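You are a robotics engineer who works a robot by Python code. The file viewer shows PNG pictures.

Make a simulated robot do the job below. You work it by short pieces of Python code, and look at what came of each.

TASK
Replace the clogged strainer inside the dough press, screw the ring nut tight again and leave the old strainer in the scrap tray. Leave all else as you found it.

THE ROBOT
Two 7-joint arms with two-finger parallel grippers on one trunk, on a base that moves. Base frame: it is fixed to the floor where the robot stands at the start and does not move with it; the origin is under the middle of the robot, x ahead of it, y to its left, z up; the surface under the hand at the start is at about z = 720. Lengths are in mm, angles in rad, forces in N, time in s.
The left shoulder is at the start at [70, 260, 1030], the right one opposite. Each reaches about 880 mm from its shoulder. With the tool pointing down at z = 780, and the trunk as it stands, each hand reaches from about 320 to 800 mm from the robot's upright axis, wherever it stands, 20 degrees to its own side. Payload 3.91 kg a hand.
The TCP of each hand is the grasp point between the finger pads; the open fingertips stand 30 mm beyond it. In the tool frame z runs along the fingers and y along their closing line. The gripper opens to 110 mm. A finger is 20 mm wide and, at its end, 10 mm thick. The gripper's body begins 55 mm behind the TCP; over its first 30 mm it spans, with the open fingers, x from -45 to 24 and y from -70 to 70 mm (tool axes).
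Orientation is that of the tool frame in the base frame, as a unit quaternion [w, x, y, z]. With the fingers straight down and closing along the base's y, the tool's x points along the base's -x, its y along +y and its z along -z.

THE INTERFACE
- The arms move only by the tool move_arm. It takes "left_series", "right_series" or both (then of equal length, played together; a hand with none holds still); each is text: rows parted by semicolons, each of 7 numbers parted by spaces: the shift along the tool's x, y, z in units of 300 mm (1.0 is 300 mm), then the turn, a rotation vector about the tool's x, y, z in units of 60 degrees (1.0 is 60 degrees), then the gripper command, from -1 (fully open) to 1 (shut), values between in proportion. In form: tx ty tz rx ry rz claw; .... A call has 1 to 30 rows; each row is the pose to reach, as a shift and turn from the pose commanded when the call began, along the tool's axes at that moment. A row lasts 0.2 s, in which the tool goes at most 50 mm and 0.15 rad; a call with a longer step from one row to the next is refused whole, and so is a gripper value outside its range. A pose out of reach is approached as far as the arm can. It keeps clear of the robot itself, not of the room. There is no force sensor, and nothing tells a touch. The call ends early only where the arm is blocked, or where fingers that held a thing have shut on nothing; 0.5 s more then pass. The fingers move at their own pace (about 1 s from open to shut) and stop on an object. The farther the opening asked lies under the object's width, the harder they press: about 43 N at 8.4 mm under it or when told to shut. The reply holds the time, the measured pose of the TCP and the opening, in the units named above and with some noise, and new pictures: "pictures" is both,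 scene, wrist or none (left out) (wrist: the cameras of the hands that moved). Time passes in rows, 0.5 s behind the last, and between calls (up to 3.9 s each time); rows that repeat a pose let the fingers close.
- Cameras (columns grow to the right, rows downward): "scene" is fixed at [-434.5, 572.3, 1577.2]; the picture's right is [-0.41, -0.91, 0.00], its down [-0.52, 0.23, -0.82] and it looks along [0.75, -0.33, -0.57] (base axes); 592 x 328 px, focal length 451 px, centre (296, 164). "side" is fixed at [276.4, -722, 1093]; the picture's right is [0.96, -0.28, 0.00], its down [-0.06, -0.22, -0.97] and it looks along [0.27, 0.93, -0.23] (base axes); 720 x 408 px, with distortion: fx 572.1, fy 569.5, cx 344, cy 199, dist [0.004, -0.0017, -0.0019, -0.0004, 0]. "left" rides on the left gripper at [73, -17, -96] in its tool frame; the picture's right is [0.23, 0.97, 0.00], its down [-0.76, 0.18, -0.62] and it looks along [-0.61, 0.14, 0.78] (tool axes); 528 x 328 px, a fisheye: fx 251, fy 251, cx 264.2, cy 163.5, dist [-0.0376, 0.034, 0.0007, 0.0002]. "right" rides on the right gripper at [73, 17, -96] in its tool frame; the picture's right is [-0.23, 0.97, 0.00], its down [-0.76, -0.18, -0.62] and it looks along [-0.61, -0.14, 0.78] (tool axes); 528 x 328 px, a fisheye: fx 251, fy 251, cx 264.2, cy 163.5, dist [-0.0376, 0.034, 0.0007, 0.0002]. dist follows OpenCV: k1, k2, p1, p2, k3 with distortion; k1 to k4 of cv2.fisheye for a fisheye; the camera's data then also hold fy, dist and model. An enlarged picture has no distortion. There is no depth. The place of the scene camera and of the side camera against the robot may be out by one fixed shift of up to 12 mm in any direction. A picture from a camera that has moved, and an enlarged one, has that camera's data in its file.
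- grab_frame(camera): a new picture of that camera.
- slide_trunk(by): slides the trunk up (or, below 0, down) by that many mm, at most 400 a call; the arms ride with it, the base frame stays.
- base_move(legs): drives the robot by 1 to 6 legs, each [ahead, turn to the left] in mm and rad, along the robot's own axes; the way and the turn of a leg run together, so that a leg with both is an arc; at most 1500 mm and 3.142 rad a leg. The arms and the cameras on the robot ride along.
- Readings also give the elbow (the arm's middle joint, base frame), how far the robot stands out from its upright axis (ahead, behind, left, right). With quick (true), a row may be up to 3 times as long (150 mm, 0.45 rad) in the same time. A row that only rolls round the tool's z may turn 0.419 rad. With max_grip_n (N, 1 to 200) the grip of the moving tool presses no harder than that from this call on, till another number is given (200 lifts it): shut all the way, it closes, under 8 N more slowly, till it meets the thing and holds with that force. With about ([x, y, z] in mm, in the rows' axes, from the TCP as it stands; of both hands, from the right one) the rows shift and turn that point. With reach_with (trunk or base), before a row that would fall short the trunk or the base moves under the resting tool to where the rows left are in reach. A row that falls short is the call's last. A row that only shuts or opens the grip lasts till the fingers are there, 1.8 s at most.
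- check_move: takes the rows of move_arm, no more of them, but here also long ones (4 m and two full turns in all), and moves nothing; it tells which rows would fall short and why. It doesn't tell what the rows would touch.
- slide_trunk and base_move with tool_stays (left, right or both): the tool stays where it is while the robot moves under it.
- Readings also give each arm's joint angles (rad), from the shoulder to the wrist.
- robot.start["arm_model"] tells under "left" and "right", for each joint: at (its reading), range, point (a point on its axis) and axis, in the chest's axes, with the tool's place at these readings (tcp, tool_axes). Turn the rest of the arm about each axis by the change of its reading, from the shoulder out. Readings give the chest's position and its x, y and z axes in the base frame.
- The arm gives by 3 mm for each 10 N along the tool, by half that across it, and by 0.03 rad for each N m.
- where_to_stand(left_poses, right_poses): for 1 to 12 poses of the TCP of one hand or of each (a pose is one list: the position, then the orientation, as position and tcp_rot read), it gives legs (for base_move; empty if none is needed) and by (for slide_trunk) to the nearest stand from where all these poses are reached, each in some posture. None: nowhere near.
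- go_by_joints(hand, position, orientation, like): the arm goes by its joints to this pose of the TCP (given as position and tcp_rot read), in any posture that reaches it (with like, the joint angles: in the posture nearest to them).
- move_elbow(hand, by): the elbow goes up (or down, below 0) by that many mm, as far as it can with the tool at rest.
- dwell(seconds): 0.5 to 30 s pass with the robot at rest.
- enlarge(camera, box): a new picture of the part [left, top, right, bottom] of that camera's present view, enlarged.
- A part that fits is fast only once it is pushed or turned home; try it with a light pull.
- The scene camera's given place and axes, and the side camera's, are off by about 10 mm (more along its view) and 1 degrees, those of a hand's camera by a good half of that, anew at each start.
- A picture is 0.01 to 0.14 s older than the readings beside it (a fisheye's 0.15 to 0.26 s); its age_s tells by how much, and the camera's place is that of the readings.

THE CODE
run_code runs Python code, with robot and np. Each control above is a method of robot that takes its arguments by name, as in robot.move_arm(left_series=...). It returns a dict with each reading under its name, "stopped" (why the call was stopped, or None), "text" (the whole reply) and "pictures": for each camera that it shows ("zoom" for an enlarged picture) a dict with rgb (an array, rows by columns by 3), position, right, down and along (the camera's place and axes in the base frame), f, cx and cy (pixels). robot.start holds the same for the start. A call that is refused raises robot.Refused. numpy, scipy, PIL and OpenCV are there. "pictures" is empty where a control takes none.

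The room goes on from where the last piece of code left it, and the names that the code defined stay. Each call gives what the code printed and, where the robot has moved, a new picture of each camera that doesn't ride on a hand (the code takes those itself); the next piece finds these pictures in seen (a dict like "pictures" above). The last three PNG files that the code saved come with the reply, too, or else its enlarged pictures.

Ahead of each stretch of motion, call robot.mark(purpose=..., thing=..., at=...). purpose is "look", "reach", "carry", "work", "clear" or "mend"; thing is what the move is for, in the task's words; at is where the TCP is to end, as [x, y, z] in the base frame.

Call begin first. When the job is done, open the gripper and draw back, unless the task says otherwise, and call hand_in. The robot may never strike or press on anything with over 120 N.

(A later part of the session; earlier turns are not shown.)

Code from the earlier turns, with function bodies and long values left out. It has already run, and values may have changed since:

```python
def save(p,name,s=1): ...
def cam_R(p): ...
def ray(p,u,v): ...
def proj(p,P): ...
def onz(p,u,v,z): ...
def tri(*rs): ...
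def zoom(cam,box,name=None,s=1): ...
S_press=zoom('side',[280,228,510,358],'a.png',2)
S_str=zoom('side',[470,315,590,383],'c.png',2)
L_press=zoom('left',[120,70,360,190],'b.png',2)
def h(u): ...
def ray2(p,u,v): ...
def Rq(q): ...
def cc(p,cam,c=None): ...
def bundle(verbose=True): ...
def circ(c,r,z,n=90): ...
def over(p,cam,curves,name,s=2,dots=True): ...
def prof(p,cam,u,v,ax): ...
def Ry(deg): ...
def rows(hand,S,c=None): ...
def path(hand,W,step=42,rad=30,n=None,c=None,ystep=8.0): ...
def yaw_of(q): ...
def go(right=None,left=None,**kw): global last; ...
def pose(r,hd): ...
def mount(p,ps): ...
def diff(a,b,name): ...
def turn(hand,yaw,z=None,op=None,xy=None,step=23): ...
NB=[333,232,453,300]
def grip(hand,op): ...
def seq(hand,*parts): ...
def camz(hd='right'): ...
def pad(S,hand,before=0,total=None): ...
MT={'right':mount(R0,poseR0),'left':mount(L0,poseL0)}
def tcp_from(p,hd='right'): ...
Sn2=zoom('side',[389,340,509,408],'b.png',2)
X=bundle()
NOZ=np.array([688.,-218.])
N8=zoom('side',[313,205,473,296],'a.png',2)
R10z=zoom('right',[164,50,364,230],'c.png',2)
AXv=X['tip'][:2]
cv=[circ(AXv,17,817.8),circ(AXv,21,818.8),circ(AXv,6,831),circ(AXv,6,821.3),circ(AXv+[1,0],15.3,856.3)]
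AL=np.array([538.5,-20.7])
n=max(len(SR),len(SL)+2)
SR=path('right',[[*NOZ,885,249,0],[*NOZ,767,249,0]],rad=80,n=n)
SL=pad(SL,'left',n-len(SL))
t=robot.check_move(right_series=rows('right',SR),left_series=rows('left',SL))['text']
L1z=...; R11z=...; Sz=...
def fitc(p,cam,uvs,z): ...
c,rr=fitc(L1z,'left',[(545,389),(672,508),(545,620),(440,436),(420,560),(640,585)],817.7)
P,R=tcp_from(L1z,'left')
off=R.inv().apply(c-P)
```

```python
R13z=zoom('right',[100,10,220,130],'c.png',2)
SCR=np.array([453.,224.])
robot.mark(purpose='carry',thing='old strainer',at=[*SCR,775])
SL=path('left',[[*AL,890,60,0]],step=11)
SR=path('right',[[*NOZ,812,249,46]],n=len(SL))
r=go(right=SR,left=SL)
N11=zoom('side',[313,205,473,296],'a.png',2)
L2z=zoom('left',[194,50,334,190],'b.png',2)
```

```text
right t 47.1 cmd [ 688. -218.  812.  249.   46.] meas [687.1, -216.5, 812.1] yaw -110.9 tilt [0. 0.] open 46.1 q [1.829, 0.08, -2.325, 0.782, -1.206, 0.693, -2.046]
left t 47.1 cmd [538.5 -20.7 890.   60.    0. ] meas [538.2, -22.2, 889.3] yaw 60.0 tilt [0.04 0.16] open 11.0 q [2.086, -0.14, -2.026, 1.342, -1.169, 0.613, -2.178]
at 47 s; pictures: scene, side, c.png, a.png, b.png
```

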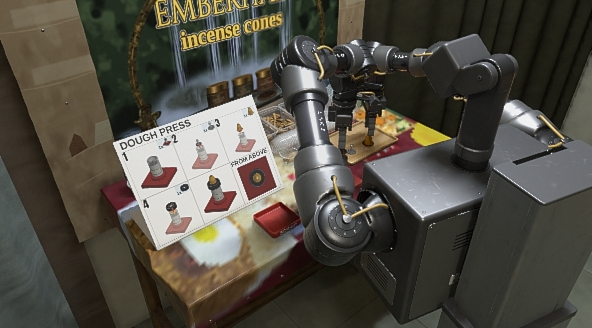

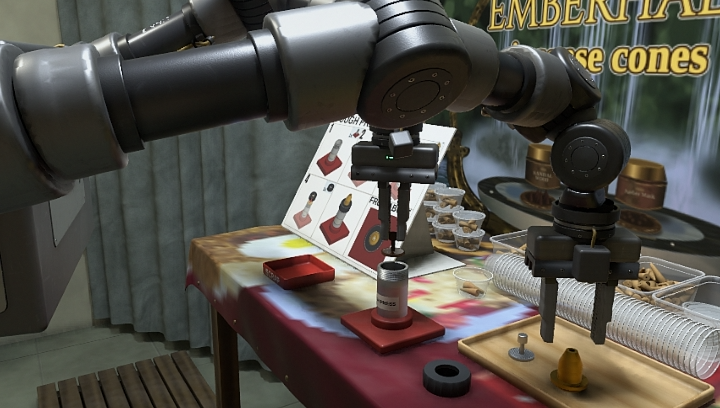

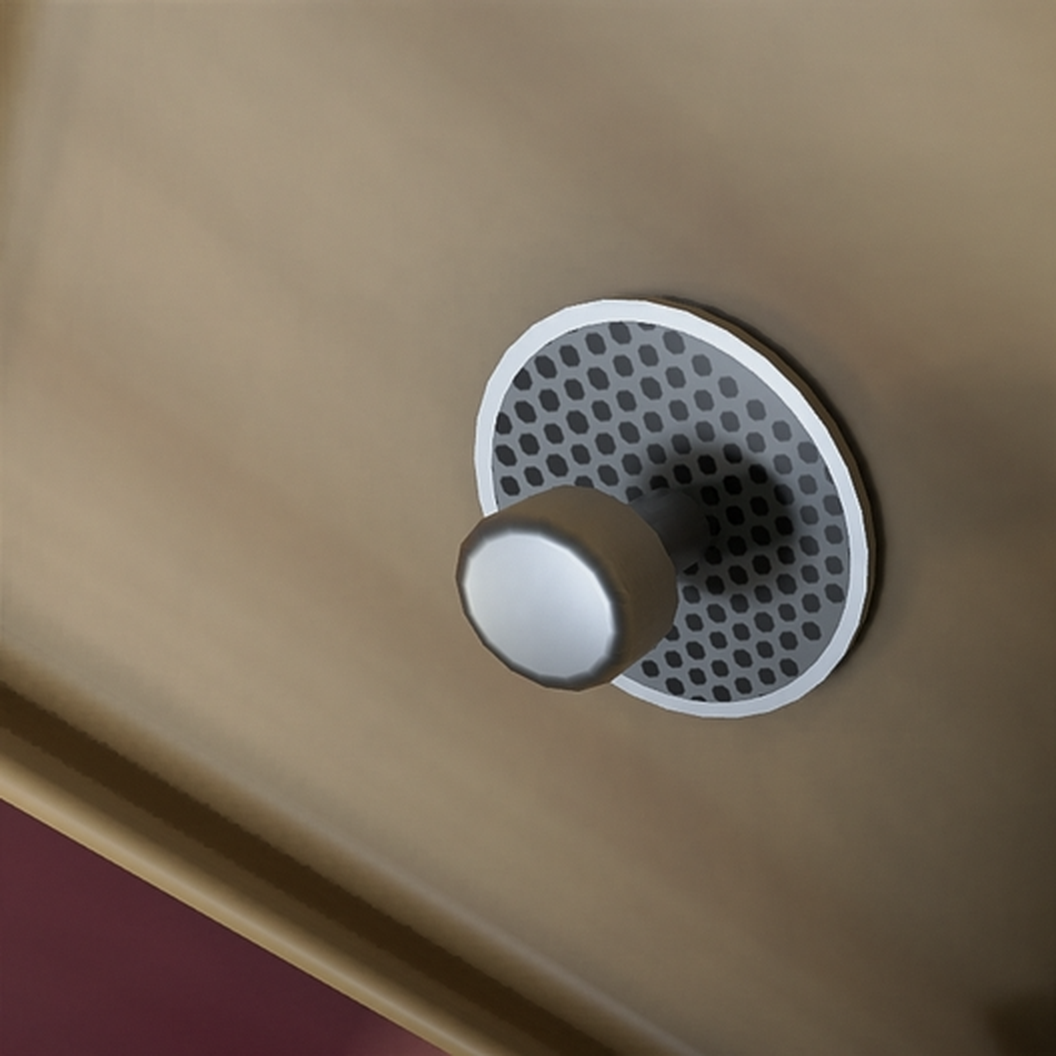

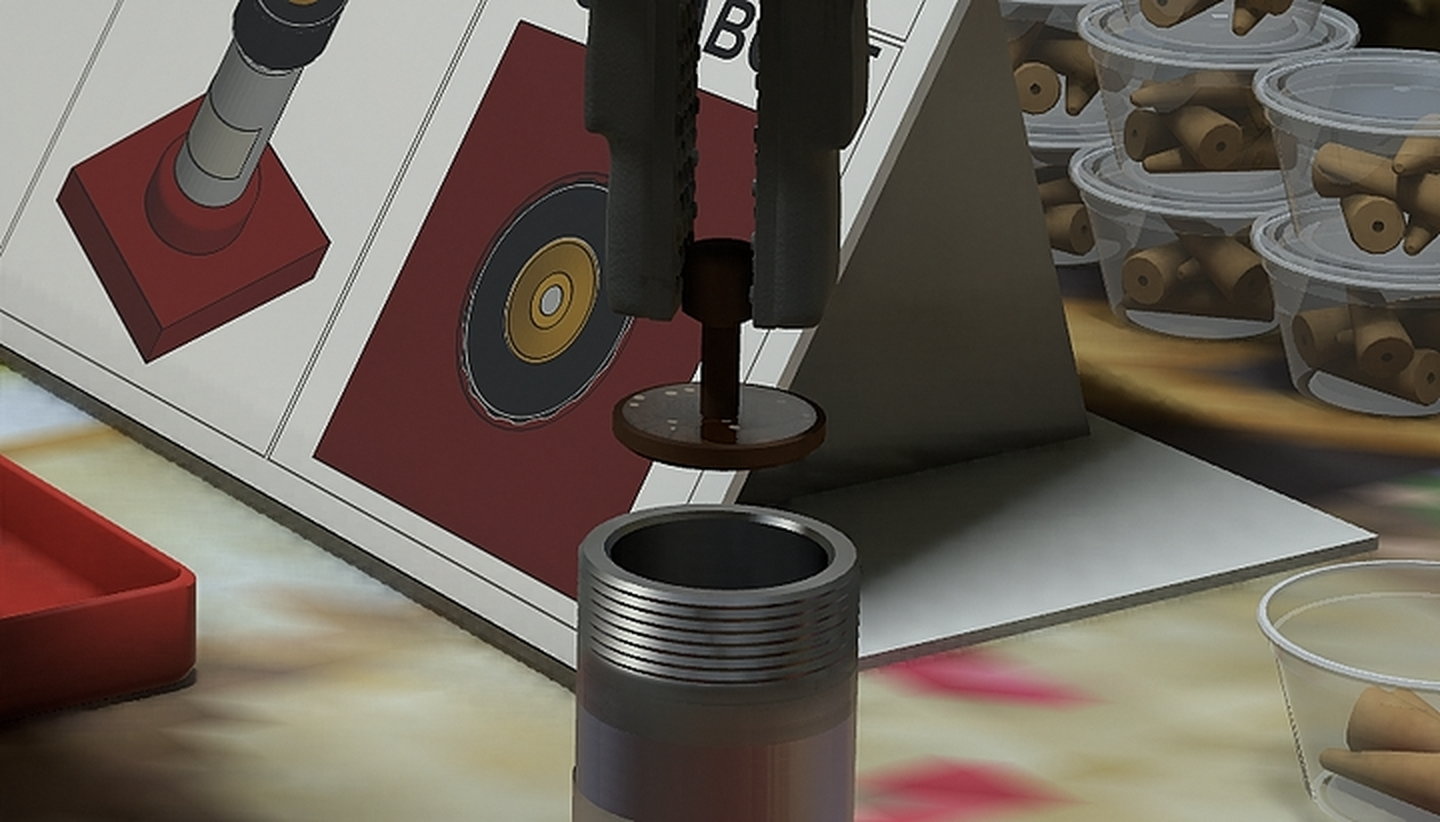

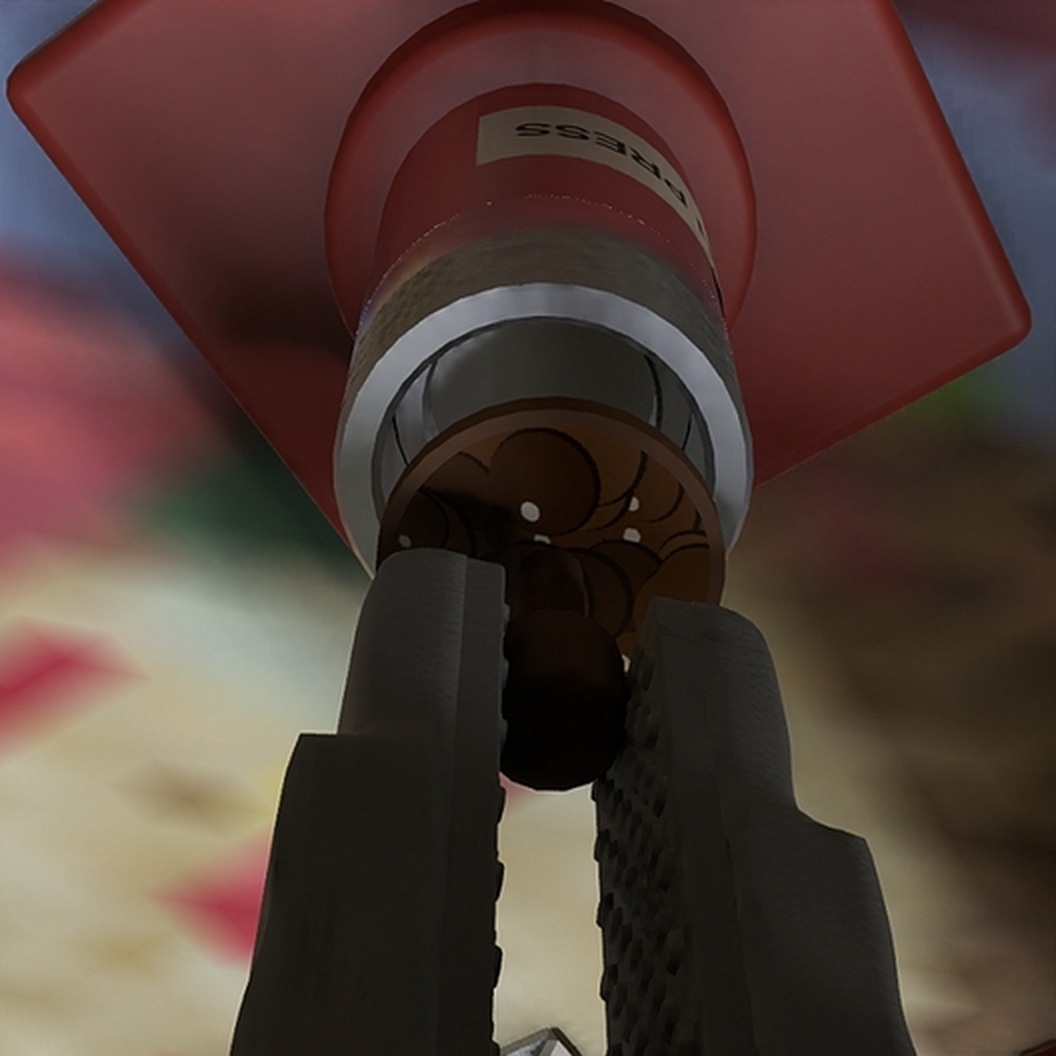

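```python
k1=tri(ray2(cc(S_str,'side'),634,238),ray2(cc(R13z,'right'),537,605)); d1=tri(ray2(cc(S_str,'side'),618,465),ray2(cc(R13z,'right'),672,505)); print(k1,d1)
ST=(k1[0][:2]+d1[0][:2])/2
SL=path('left',[[*SCR,875,60,0],[*SCR,776,60,0]],rad=70,step=38)
SR=path('right',[[*ST,812,249,36],[*ST,775,249,32]],rad=25,n=len(SL))
t=robot.check_move(right_series=rows('right',SR),left_series=rows('left',SL))['text']; print(t)
if t.startswith('every') and np.linalg.norm(ST-[672,-142])<4:
    r=go(right=SR,left=SL)
    Ss=zoom('side',[240,230,360,298],'a.png',2)
    Sz3=zoom('side',[470,315,590,383],'b.png',2)
    HB=[194,50,334,190]
    R14z=zoom('right',HB,'c.png',2); print(tcp_from(R14z)[0])
```

```text
(array([ 671.38, -143.15,  753.38]), [0.4, 0.4]) (array([ 672.25, -141.93,  725.87]), [0.4, 0.4])
every row is in reach
right t 49.6 cmd [ 671.82 -142.54  775.    249.     32.  ] meas [672.5, -143.1, 776.5] yaw -110.9 tilt [-0.06 -0.32] open 33.0 q [1.768, -0.009, -2.243, 0.82, -1.187, 0.593, -1.899]
left t 49.6 cmd [453. 224. 776.  60.   0.] meas [453.4, 223.7, 774.4] yaw 60.0 tilt [0.08 0.31] open 11.0 q [1.958, 0.522, -2.131, 2.115, -1.101, 0.106, -2.143]
[ 670.84 -142.63  776.51]
at 50 s; pictures: scene, side, a.png, b.png, c.png
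```

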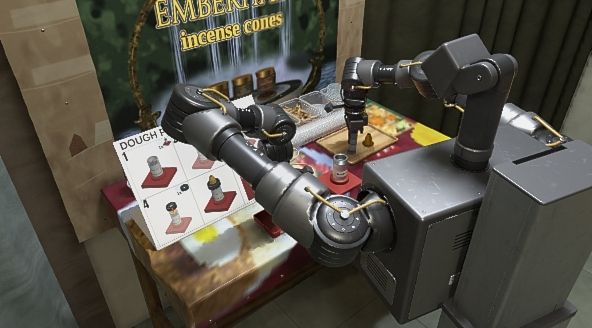

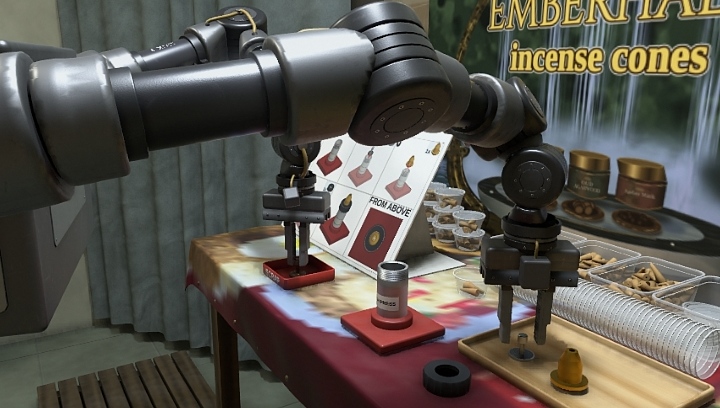

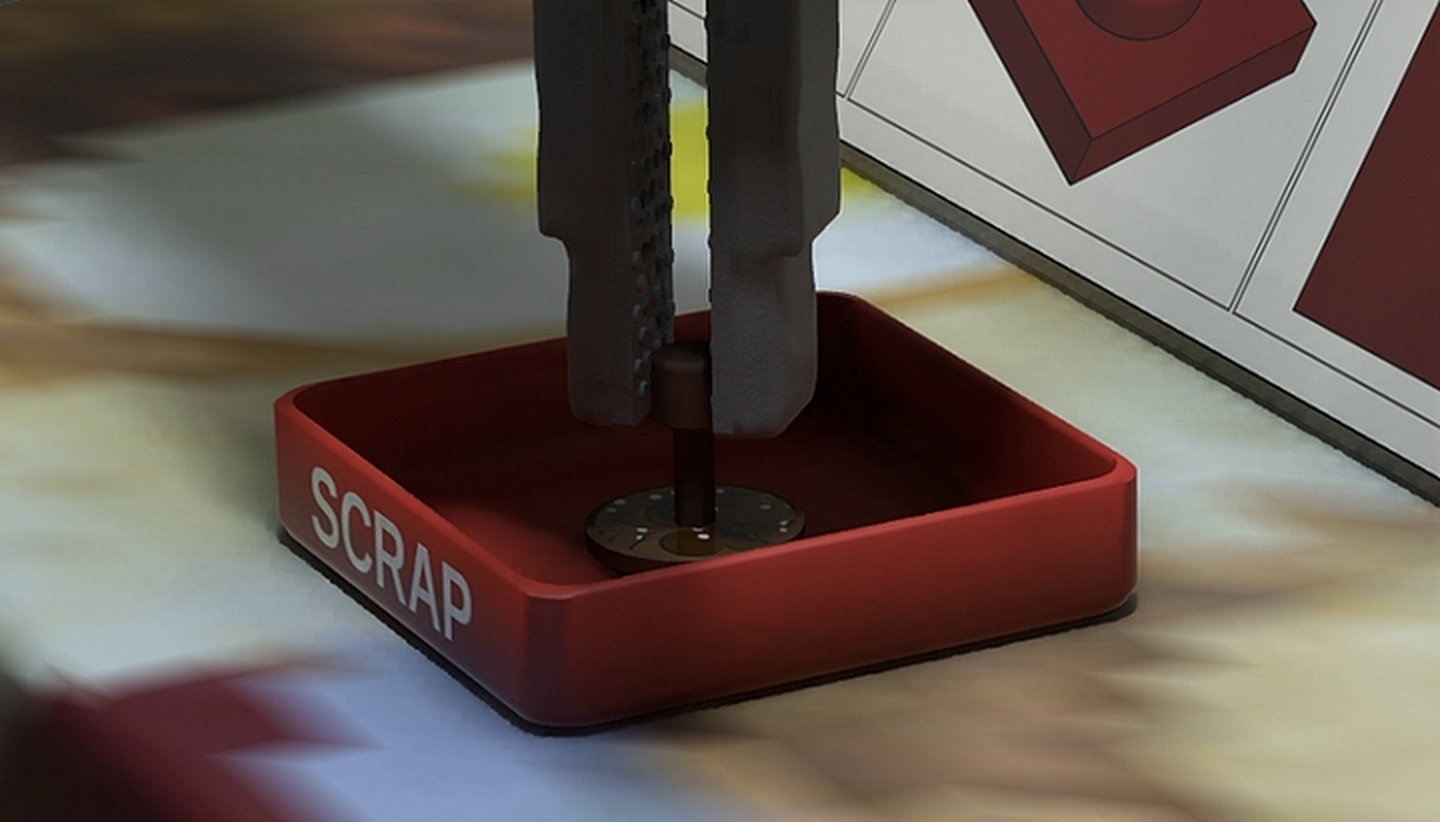

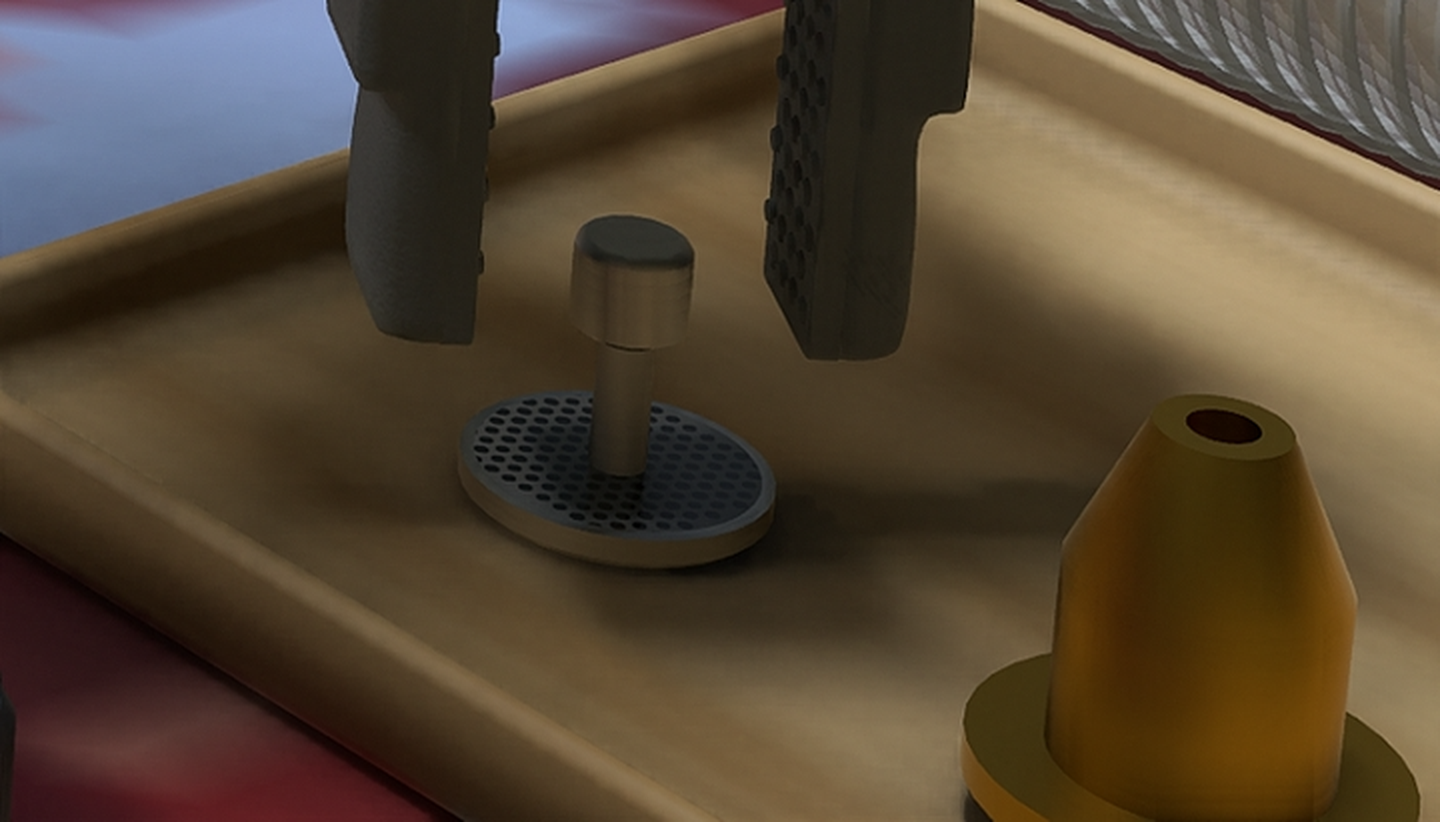

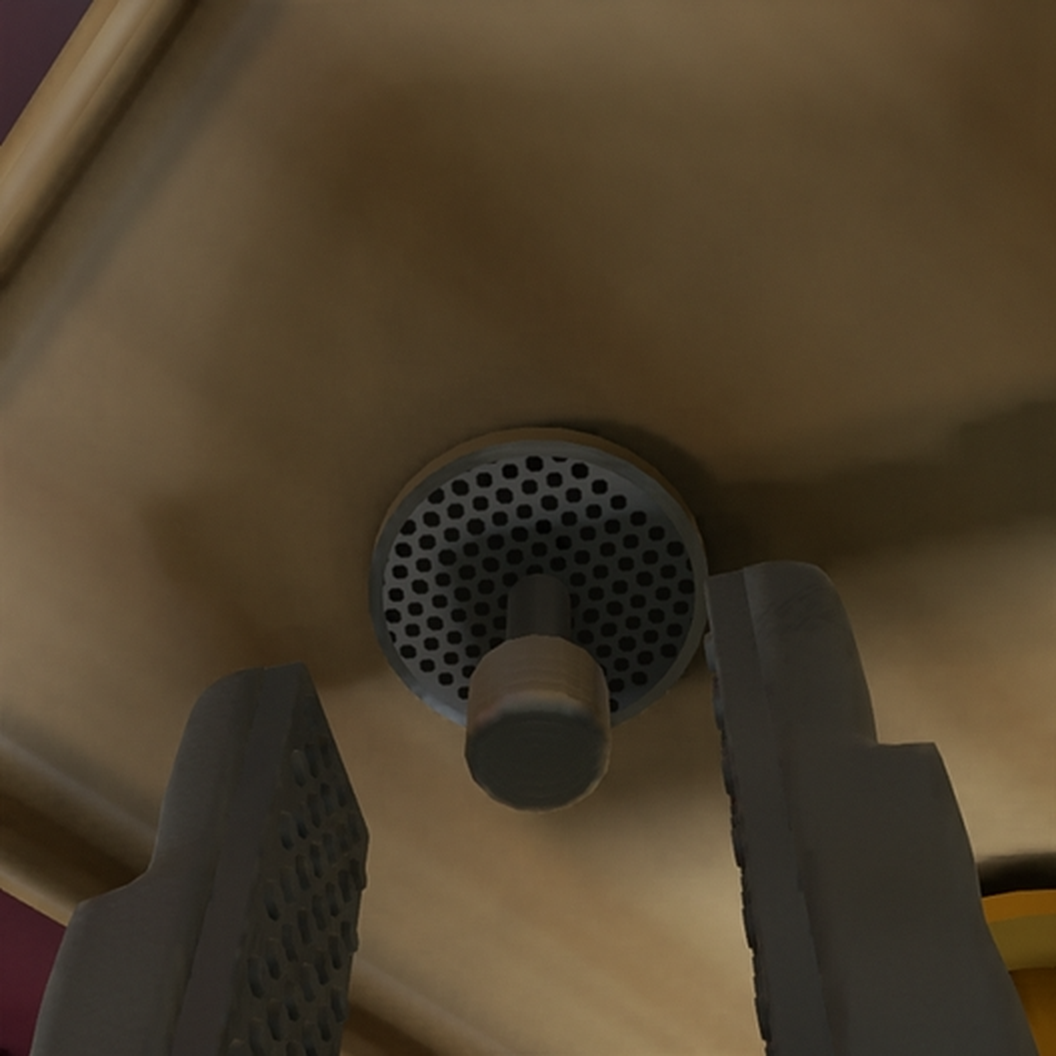

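```python
def true_shift(pic_side,hp,obs,hd='right'):
    # shift of the tool (across the side view) that makes the finger corners match
    P,R=tcp_from(hp,hd); D=[]
    for pt,uv in obs:
        Q=P+R.apply(pt); o,d=ray2(cc(pic_side,'side'),*uv); D.append(o+d*((Q-o)@d)-Q)
    return np.mean(D,0),np.array(D)
sh,D=true_shift(Sz3,R14z,[((-9.6,16.5,30),(807,357)),((9.6,16.5,30),(764,272)),((-9.6,-16.5,30),(472,343))]); print(D)
P,R=tcp_from(R14z)
for a,b in(((634,238),(538,756)),((618,465),(539,592))):
    o,d=ray2(cc(R14z,'right'),*b); Q,e=tri(ray2(cc(Sz3,'side'),*a),(o+sh,d)); print(Q,e,R.inv().apply(Q-P-sh))
    Q,e=tri(ray2(cc(Sz3,'side'),*a),(o,d)); print('   raw',Q,e,R.inv().apply(Q-P))
L3z=zoom('left',HB,'a.png',2); print(tcp_from(L3z,'left')[0],tcp_from(L2z,'left')[0])
```

```text
[[-0.03 -0.55 -0.92]
 [-0.11 -0.52 -0.99]
 [-1.41  0.36 -0.94]]
[ 671.63 -142.49  753.28] [0.2, 0.2] [ 0.85  1.11 22.29]
   raw [ 671.69 -142.67  753.33] [0.4, 0.4] [ 0.3   0.83 23.18]
[ 671.96 -142.1   726.2 ] [0.2, 0.2] [ 1.37  1.31 49.36]
   raw [ 672.07 -142.2   726.21] [0.3, 0.3] [ 0.91  1.05 50.3 ]
[454.26 223.87 776.39] [539.34 -22.   890.31]
at 50 s; pictures: a.png
```

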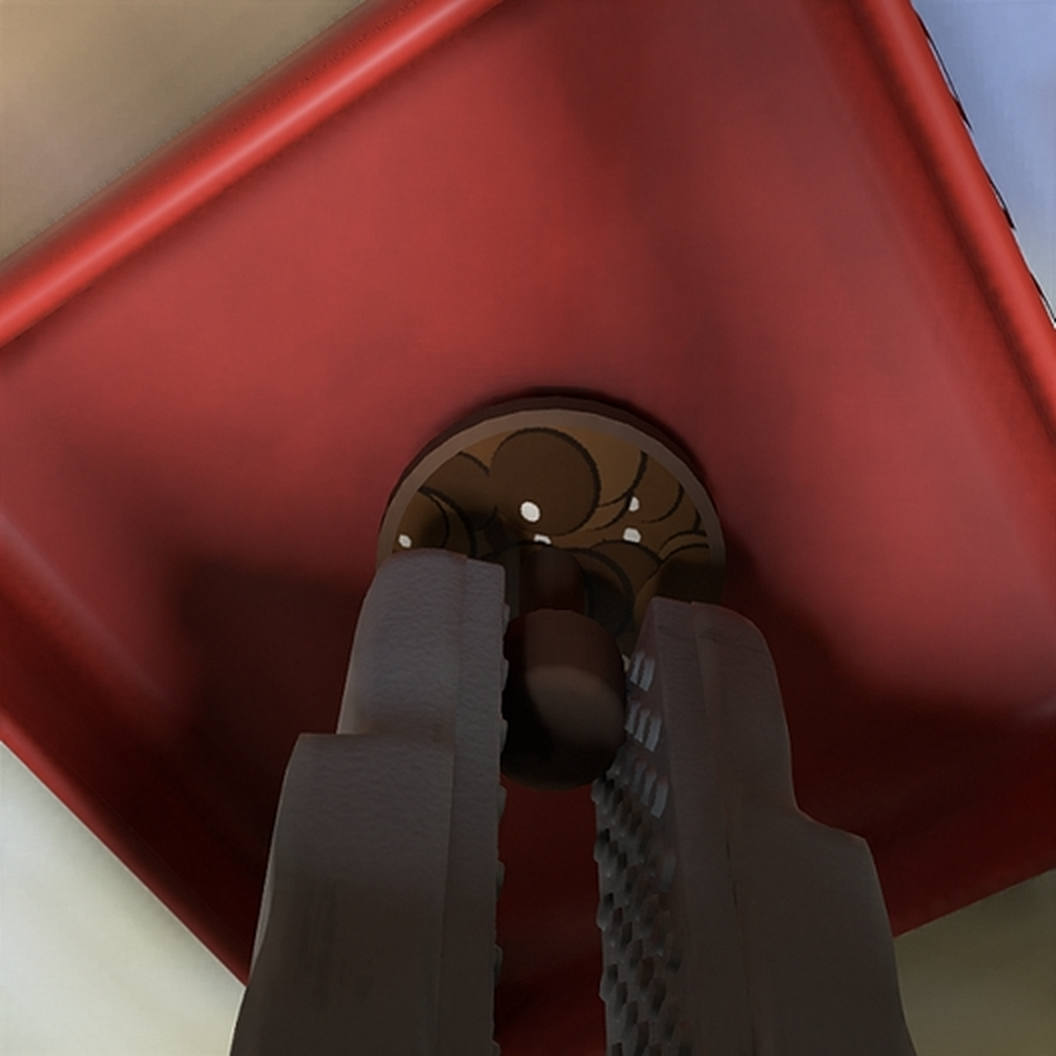

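```python
ST2=ST+[1.2,0.3]
robot.mark(purpose='reach',thing='new strainer',at=[*ST2,773])
r=go(right=[[*ST2,773,249,24],[*ST2,773,249,0]],left=[[*SCR,775,60,0],[*SCR,775,60,40]],max_grip_n=30)
Ss=zoom('side',[240,230,360,298],'a.png',2)
Sz4=zoom('side',[470,315,590,383]); diff(Sz3,Sz4,'b.png')
R15z=zoom('right',HB,'c.png',2); print(tcp_from(R15z)[0])
```

```text
right t 51.3 cmd [ 673.02 -142.24  773.    249.      0.  ] meas [673.2, -142.8, 773.3] yaw -110.9 tilt [-0.06 -0.32] open 10.9 q [1.763, -0.016, -2.25, 0.808, -1.182, 0.599, -1.902]
left t 51.3 cmd [453. 224. 775.  60.  40.] meas [453.0, 223.8, 773.0] yaw 60.0 tilt [ 0.02 -0.26] open 39.7 q [1.953, 0.529, -2.131, 2.112, -1.096, 0.105, -2.15]
[ 672.94 -141.51  770.96]
at 51 s; pictures: scene, side, a.png, b.png, c.png
```

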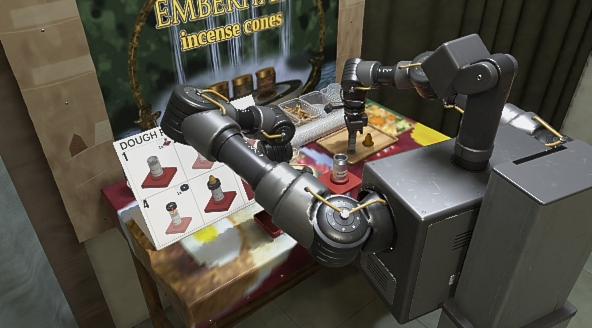

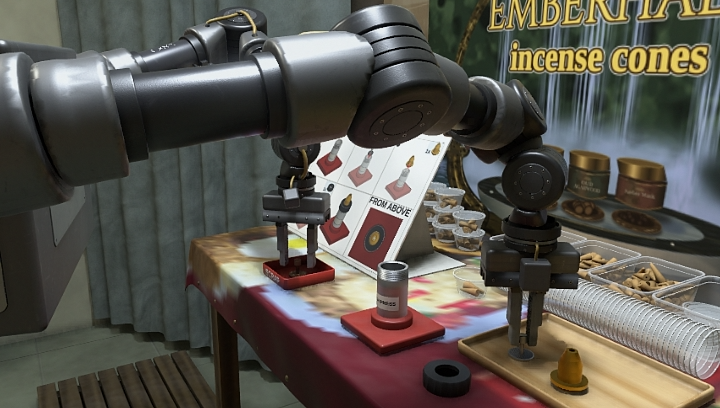

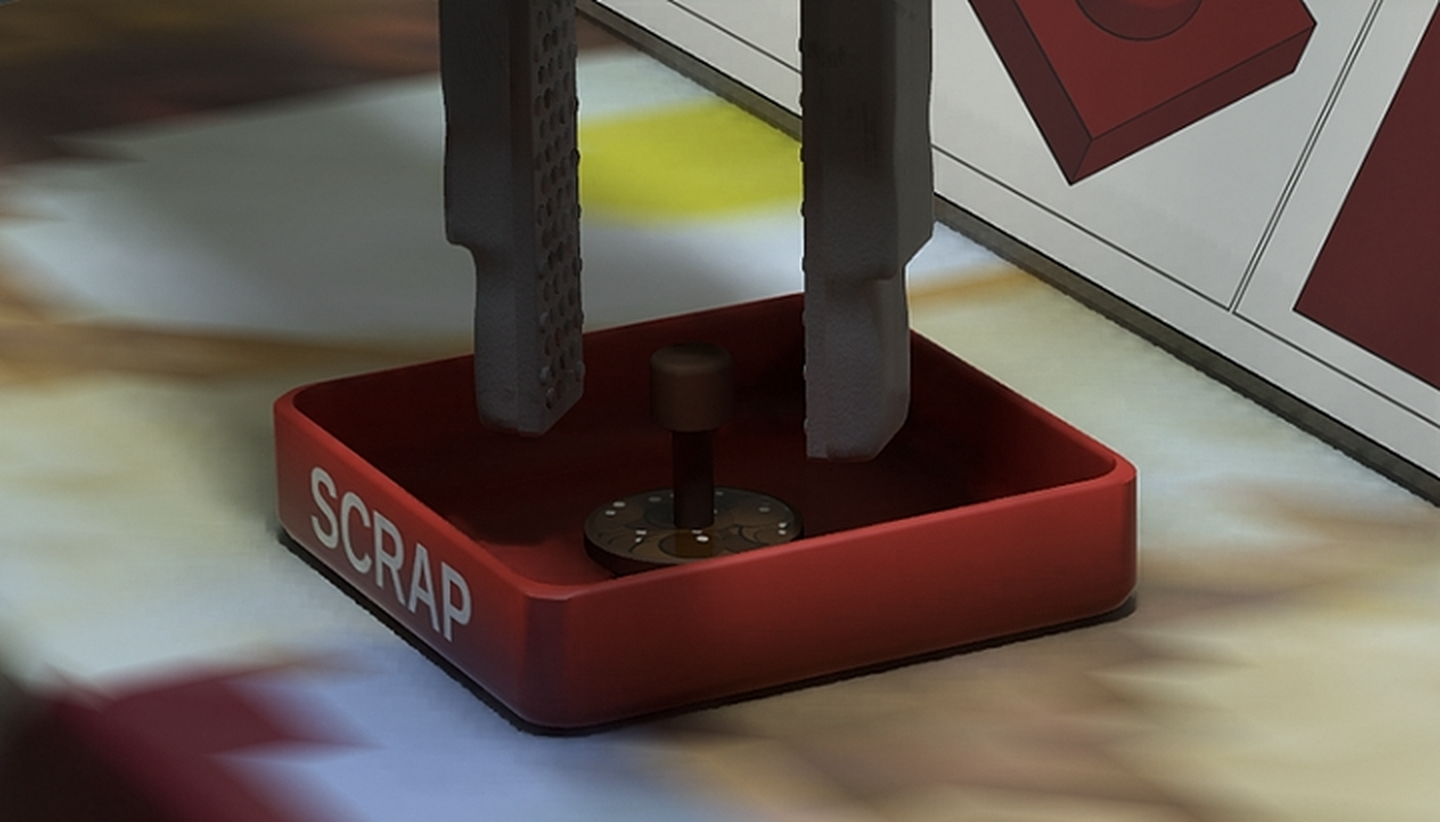

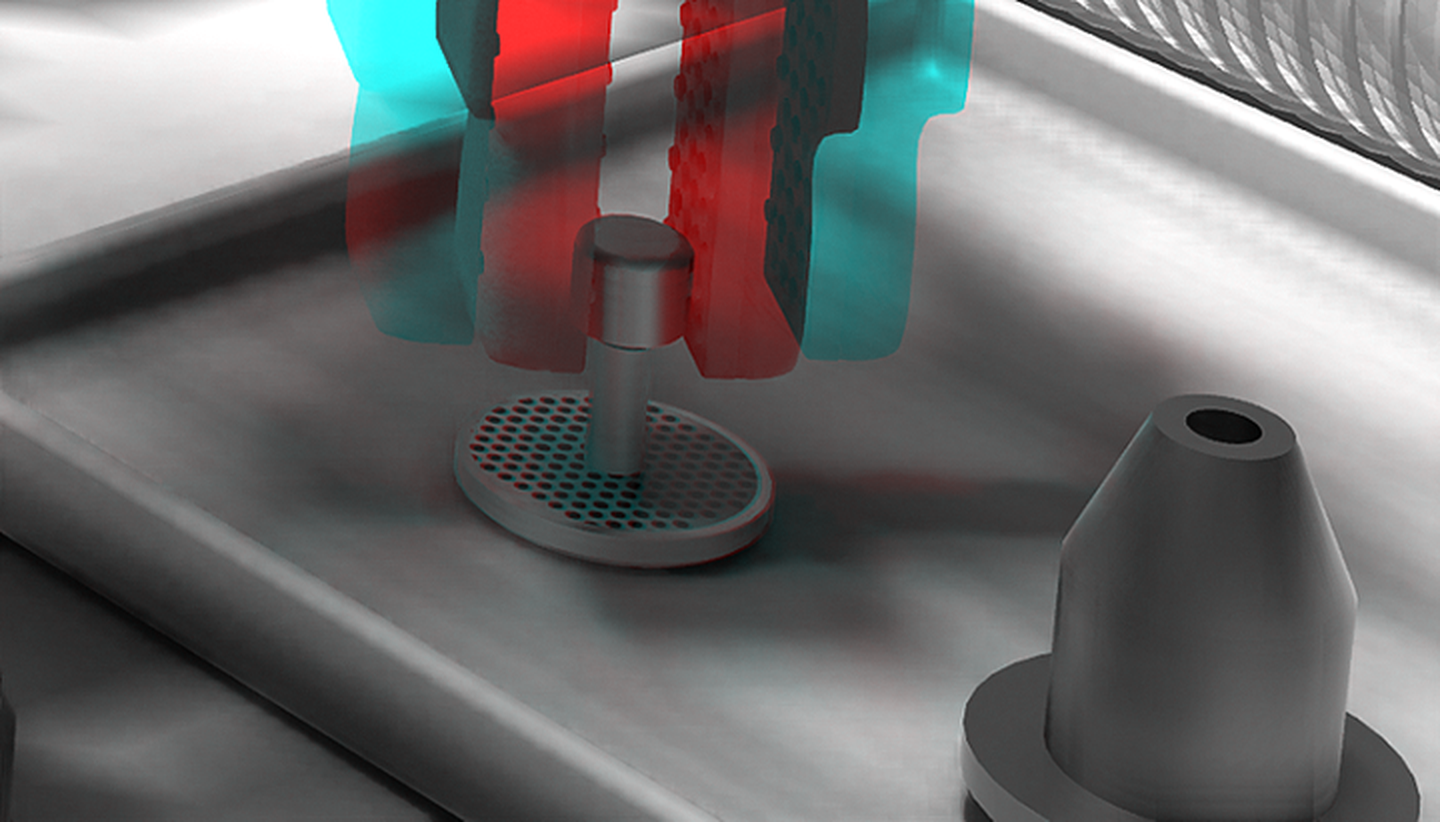

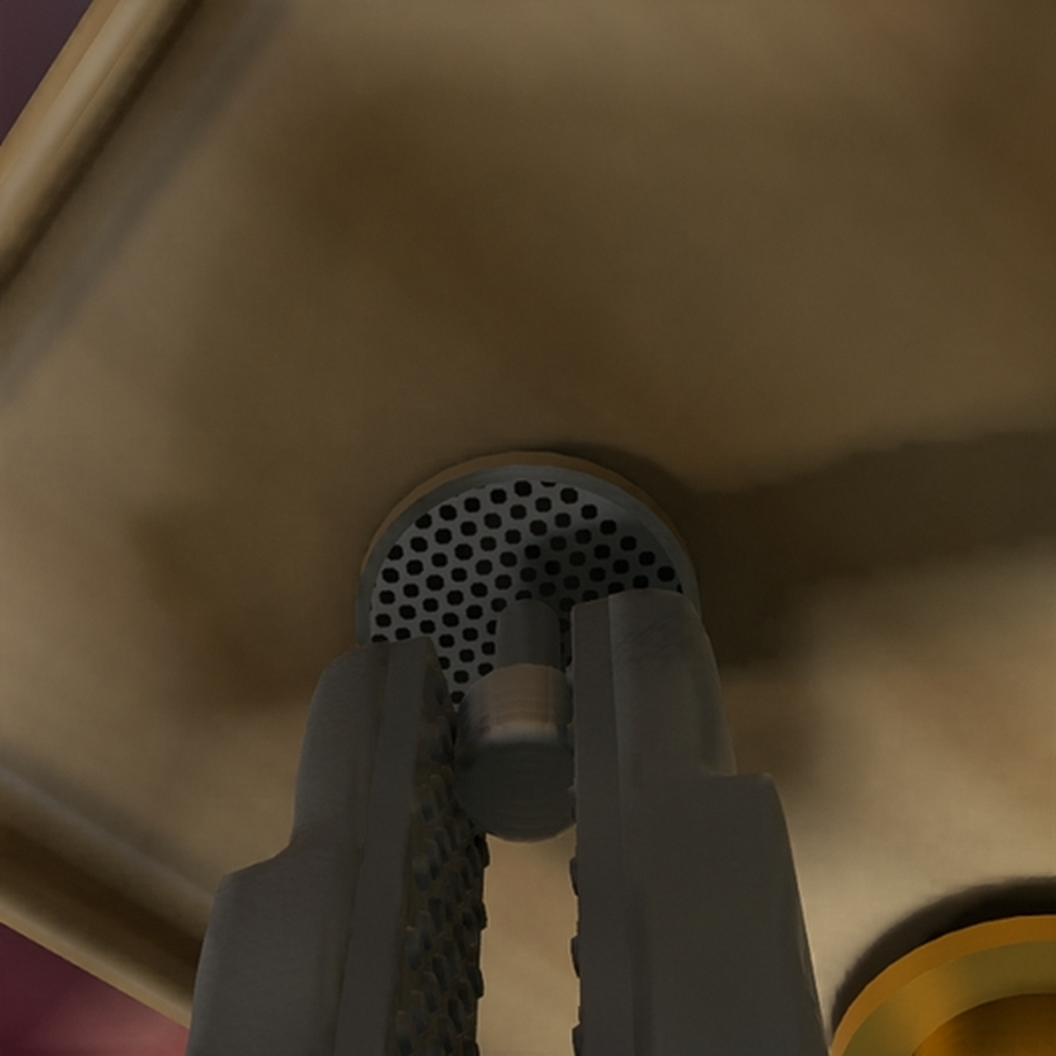

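```python
A2=np.array([538.8,-21.6])
robot.mark(purpose='carry',thing='new strainer',at=[*A2,851])
SR=path('right',[[*ST2,890,249,0],[*A2,900,249,0],[*A2,875,249,0]],rad=[60,14],step=36)
SL=path('left',[[*SCR,830,60,50],[420,250,920,45,110]],rad=25,n=len(SR))
t=robot.check_move(right_series=rows('right',SR),left_series=rows('left',SL))['text']; print(t)
CB=[292,125,392,181]
if t.startswith('every'):
    r=go(right=SR,left=SL)
    N12=zoom('side',NB,'a.png',2)
    C12=zoom('scene',CB,'b.png',2)
    R16z=zoom('right',HB,'c.png',2); print(tcp_from(R16z)[0])
```

```text
every row is in reach
right t 54.0 cmd [538.8 -21.6 875.  249.    0. ] meas [538.7, -21.5, 876.1] yaw -110.9 tilt [-0.06 -0.32] open 10.9 q [2.037, -0.014, -1.974, 1.461, -1.218, 0.508, -1.309]
left t 54.0 cmd [420. 250. 920.  45. 110.] meas [420.1, 251.0, 919.3] yaw 45.3 tilt [0. 0.] open 108.3 q [2.314, 0.646, -2.026, 2.238, -1.225, 0.466, -2.386]
[537.16 -19.95 874.21]
at 54 s; pictures: scene, side, a.png, b.png, c.png
```

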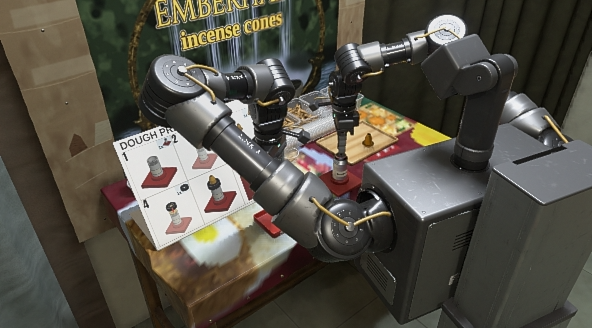

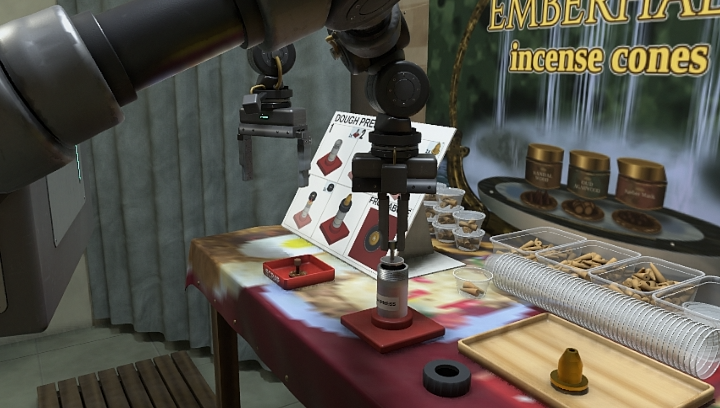

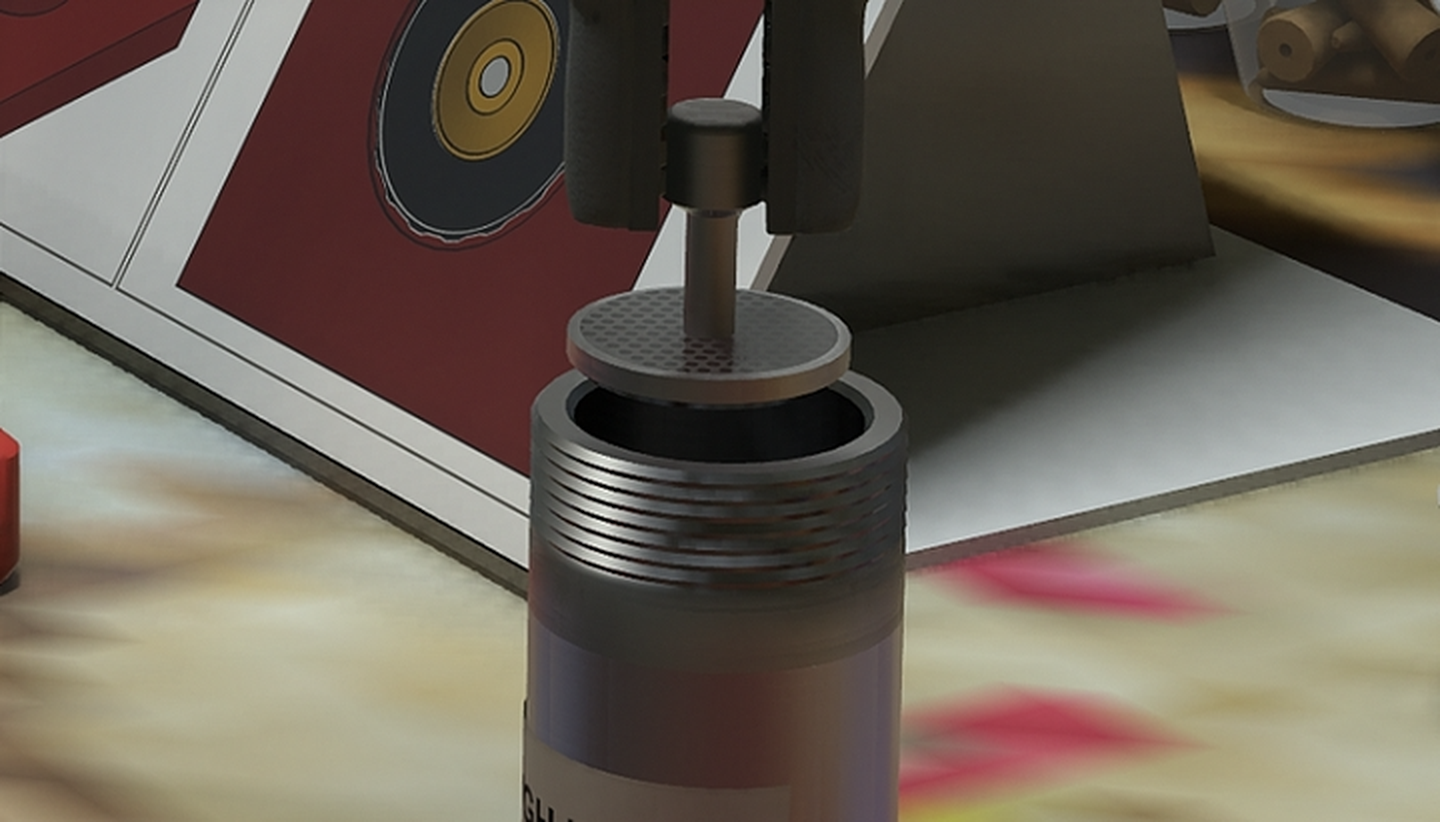

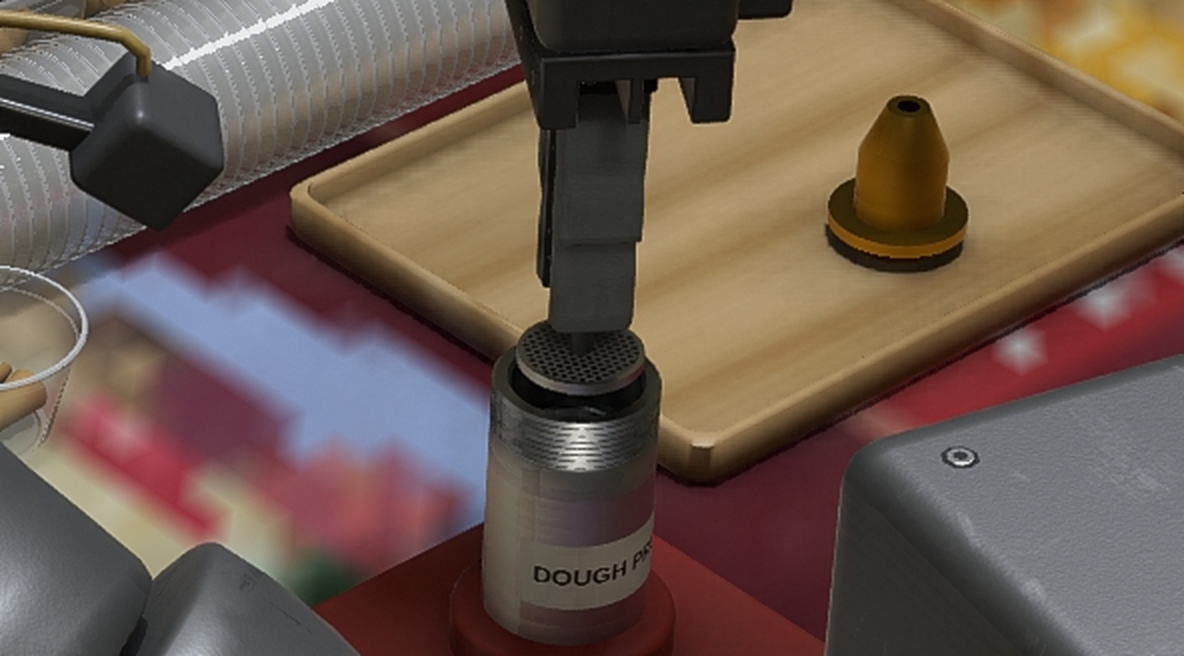

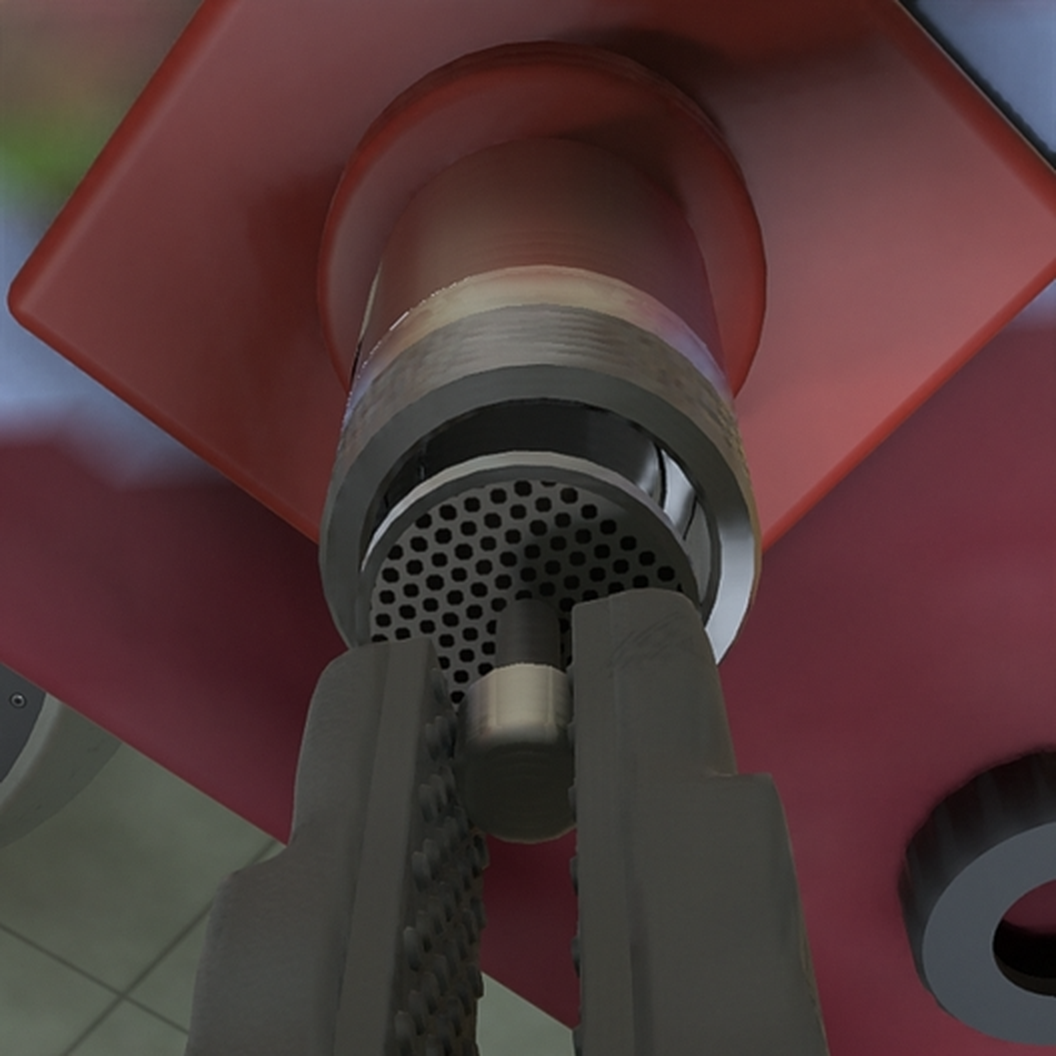

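```python
rim=tri(ray2(cc(N12,'side'),719.5,407),ray2(cc(C12,'scene'),577,376)); dsc=tri(ray2(cc(N12,'side'),709,332),ray2(cc(C12,'scene'),580.5,351)); print(rim,dsc,dsc[0]-rim[0])
c1,r1=fitc(R16z,'right',[(545,399),(720,560),(384,497),(660,441),(440,428),(700,489)],818.7)
c2,r2=fitc(R16z,'right',[(527,465),(359,620),(696,595),(400,520),(640,507)],818.7+dsc[0][2]-rim[0][2])
print(c1,r1,c2,r2,c2-c1)
c1,r1=fitc(N12,'side',[(565,404),(875,412),(720,462),(600,440),(840,445)],818.7)
c2,r2=fitc(N12,'side',[(567,329),(851,335),(709,378),(680,286),(780,294),(610,362)],818.7+dsc[0][2]-rim[0][2])
print(c1,r1,c2,r2,c2-c1)
```

```text
(array([538.18, -20.58, 818.89]), [0.1, 0.1]) (array([536.76, -20.17, 827.93]), [0.3, 0.3]) [-1.42  0.41  9.04]
[539.01 -20.09 818.7 ] 17.10912699665609 [537.07 -20.36 827.74] 15.90488816482712 [-1.95 -0.27  9.04]
[538.49 -19.89 818.7 ] 18.00456779013955 [537.46 -18.75 827.74] 16.053978641083646 [-1.03  1.14  9.04]
at 54 s; pictures: none, as the robot has not moved
```

```python
A3=A2+[1.5,-0.2]
r=go(right=[[*A3,873,249,0],[*A3,871,249,0]])
N13=zoom('side',NB,'a.png',2)
C13=zoom('scene',CB,'b.png',2)
R17z=zoom('right',HB,'c.png',2); print(tcp_from(R17z)[0])
```

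```text
right t 54.7 cmd [540.3 -21.8 871.  249.    0. ] meas [541.7, -22.0, 871.5] yaw -110.9 tilt [-0.06 -0.32] open 10.9 q [2.03, -0.016, -1.979, 1.45, -1.215, 0.504, -1.316]
[539.52 -21.03 871.23]
at 55 s; pictures: scene, side, a.png, b.png, c.png
```

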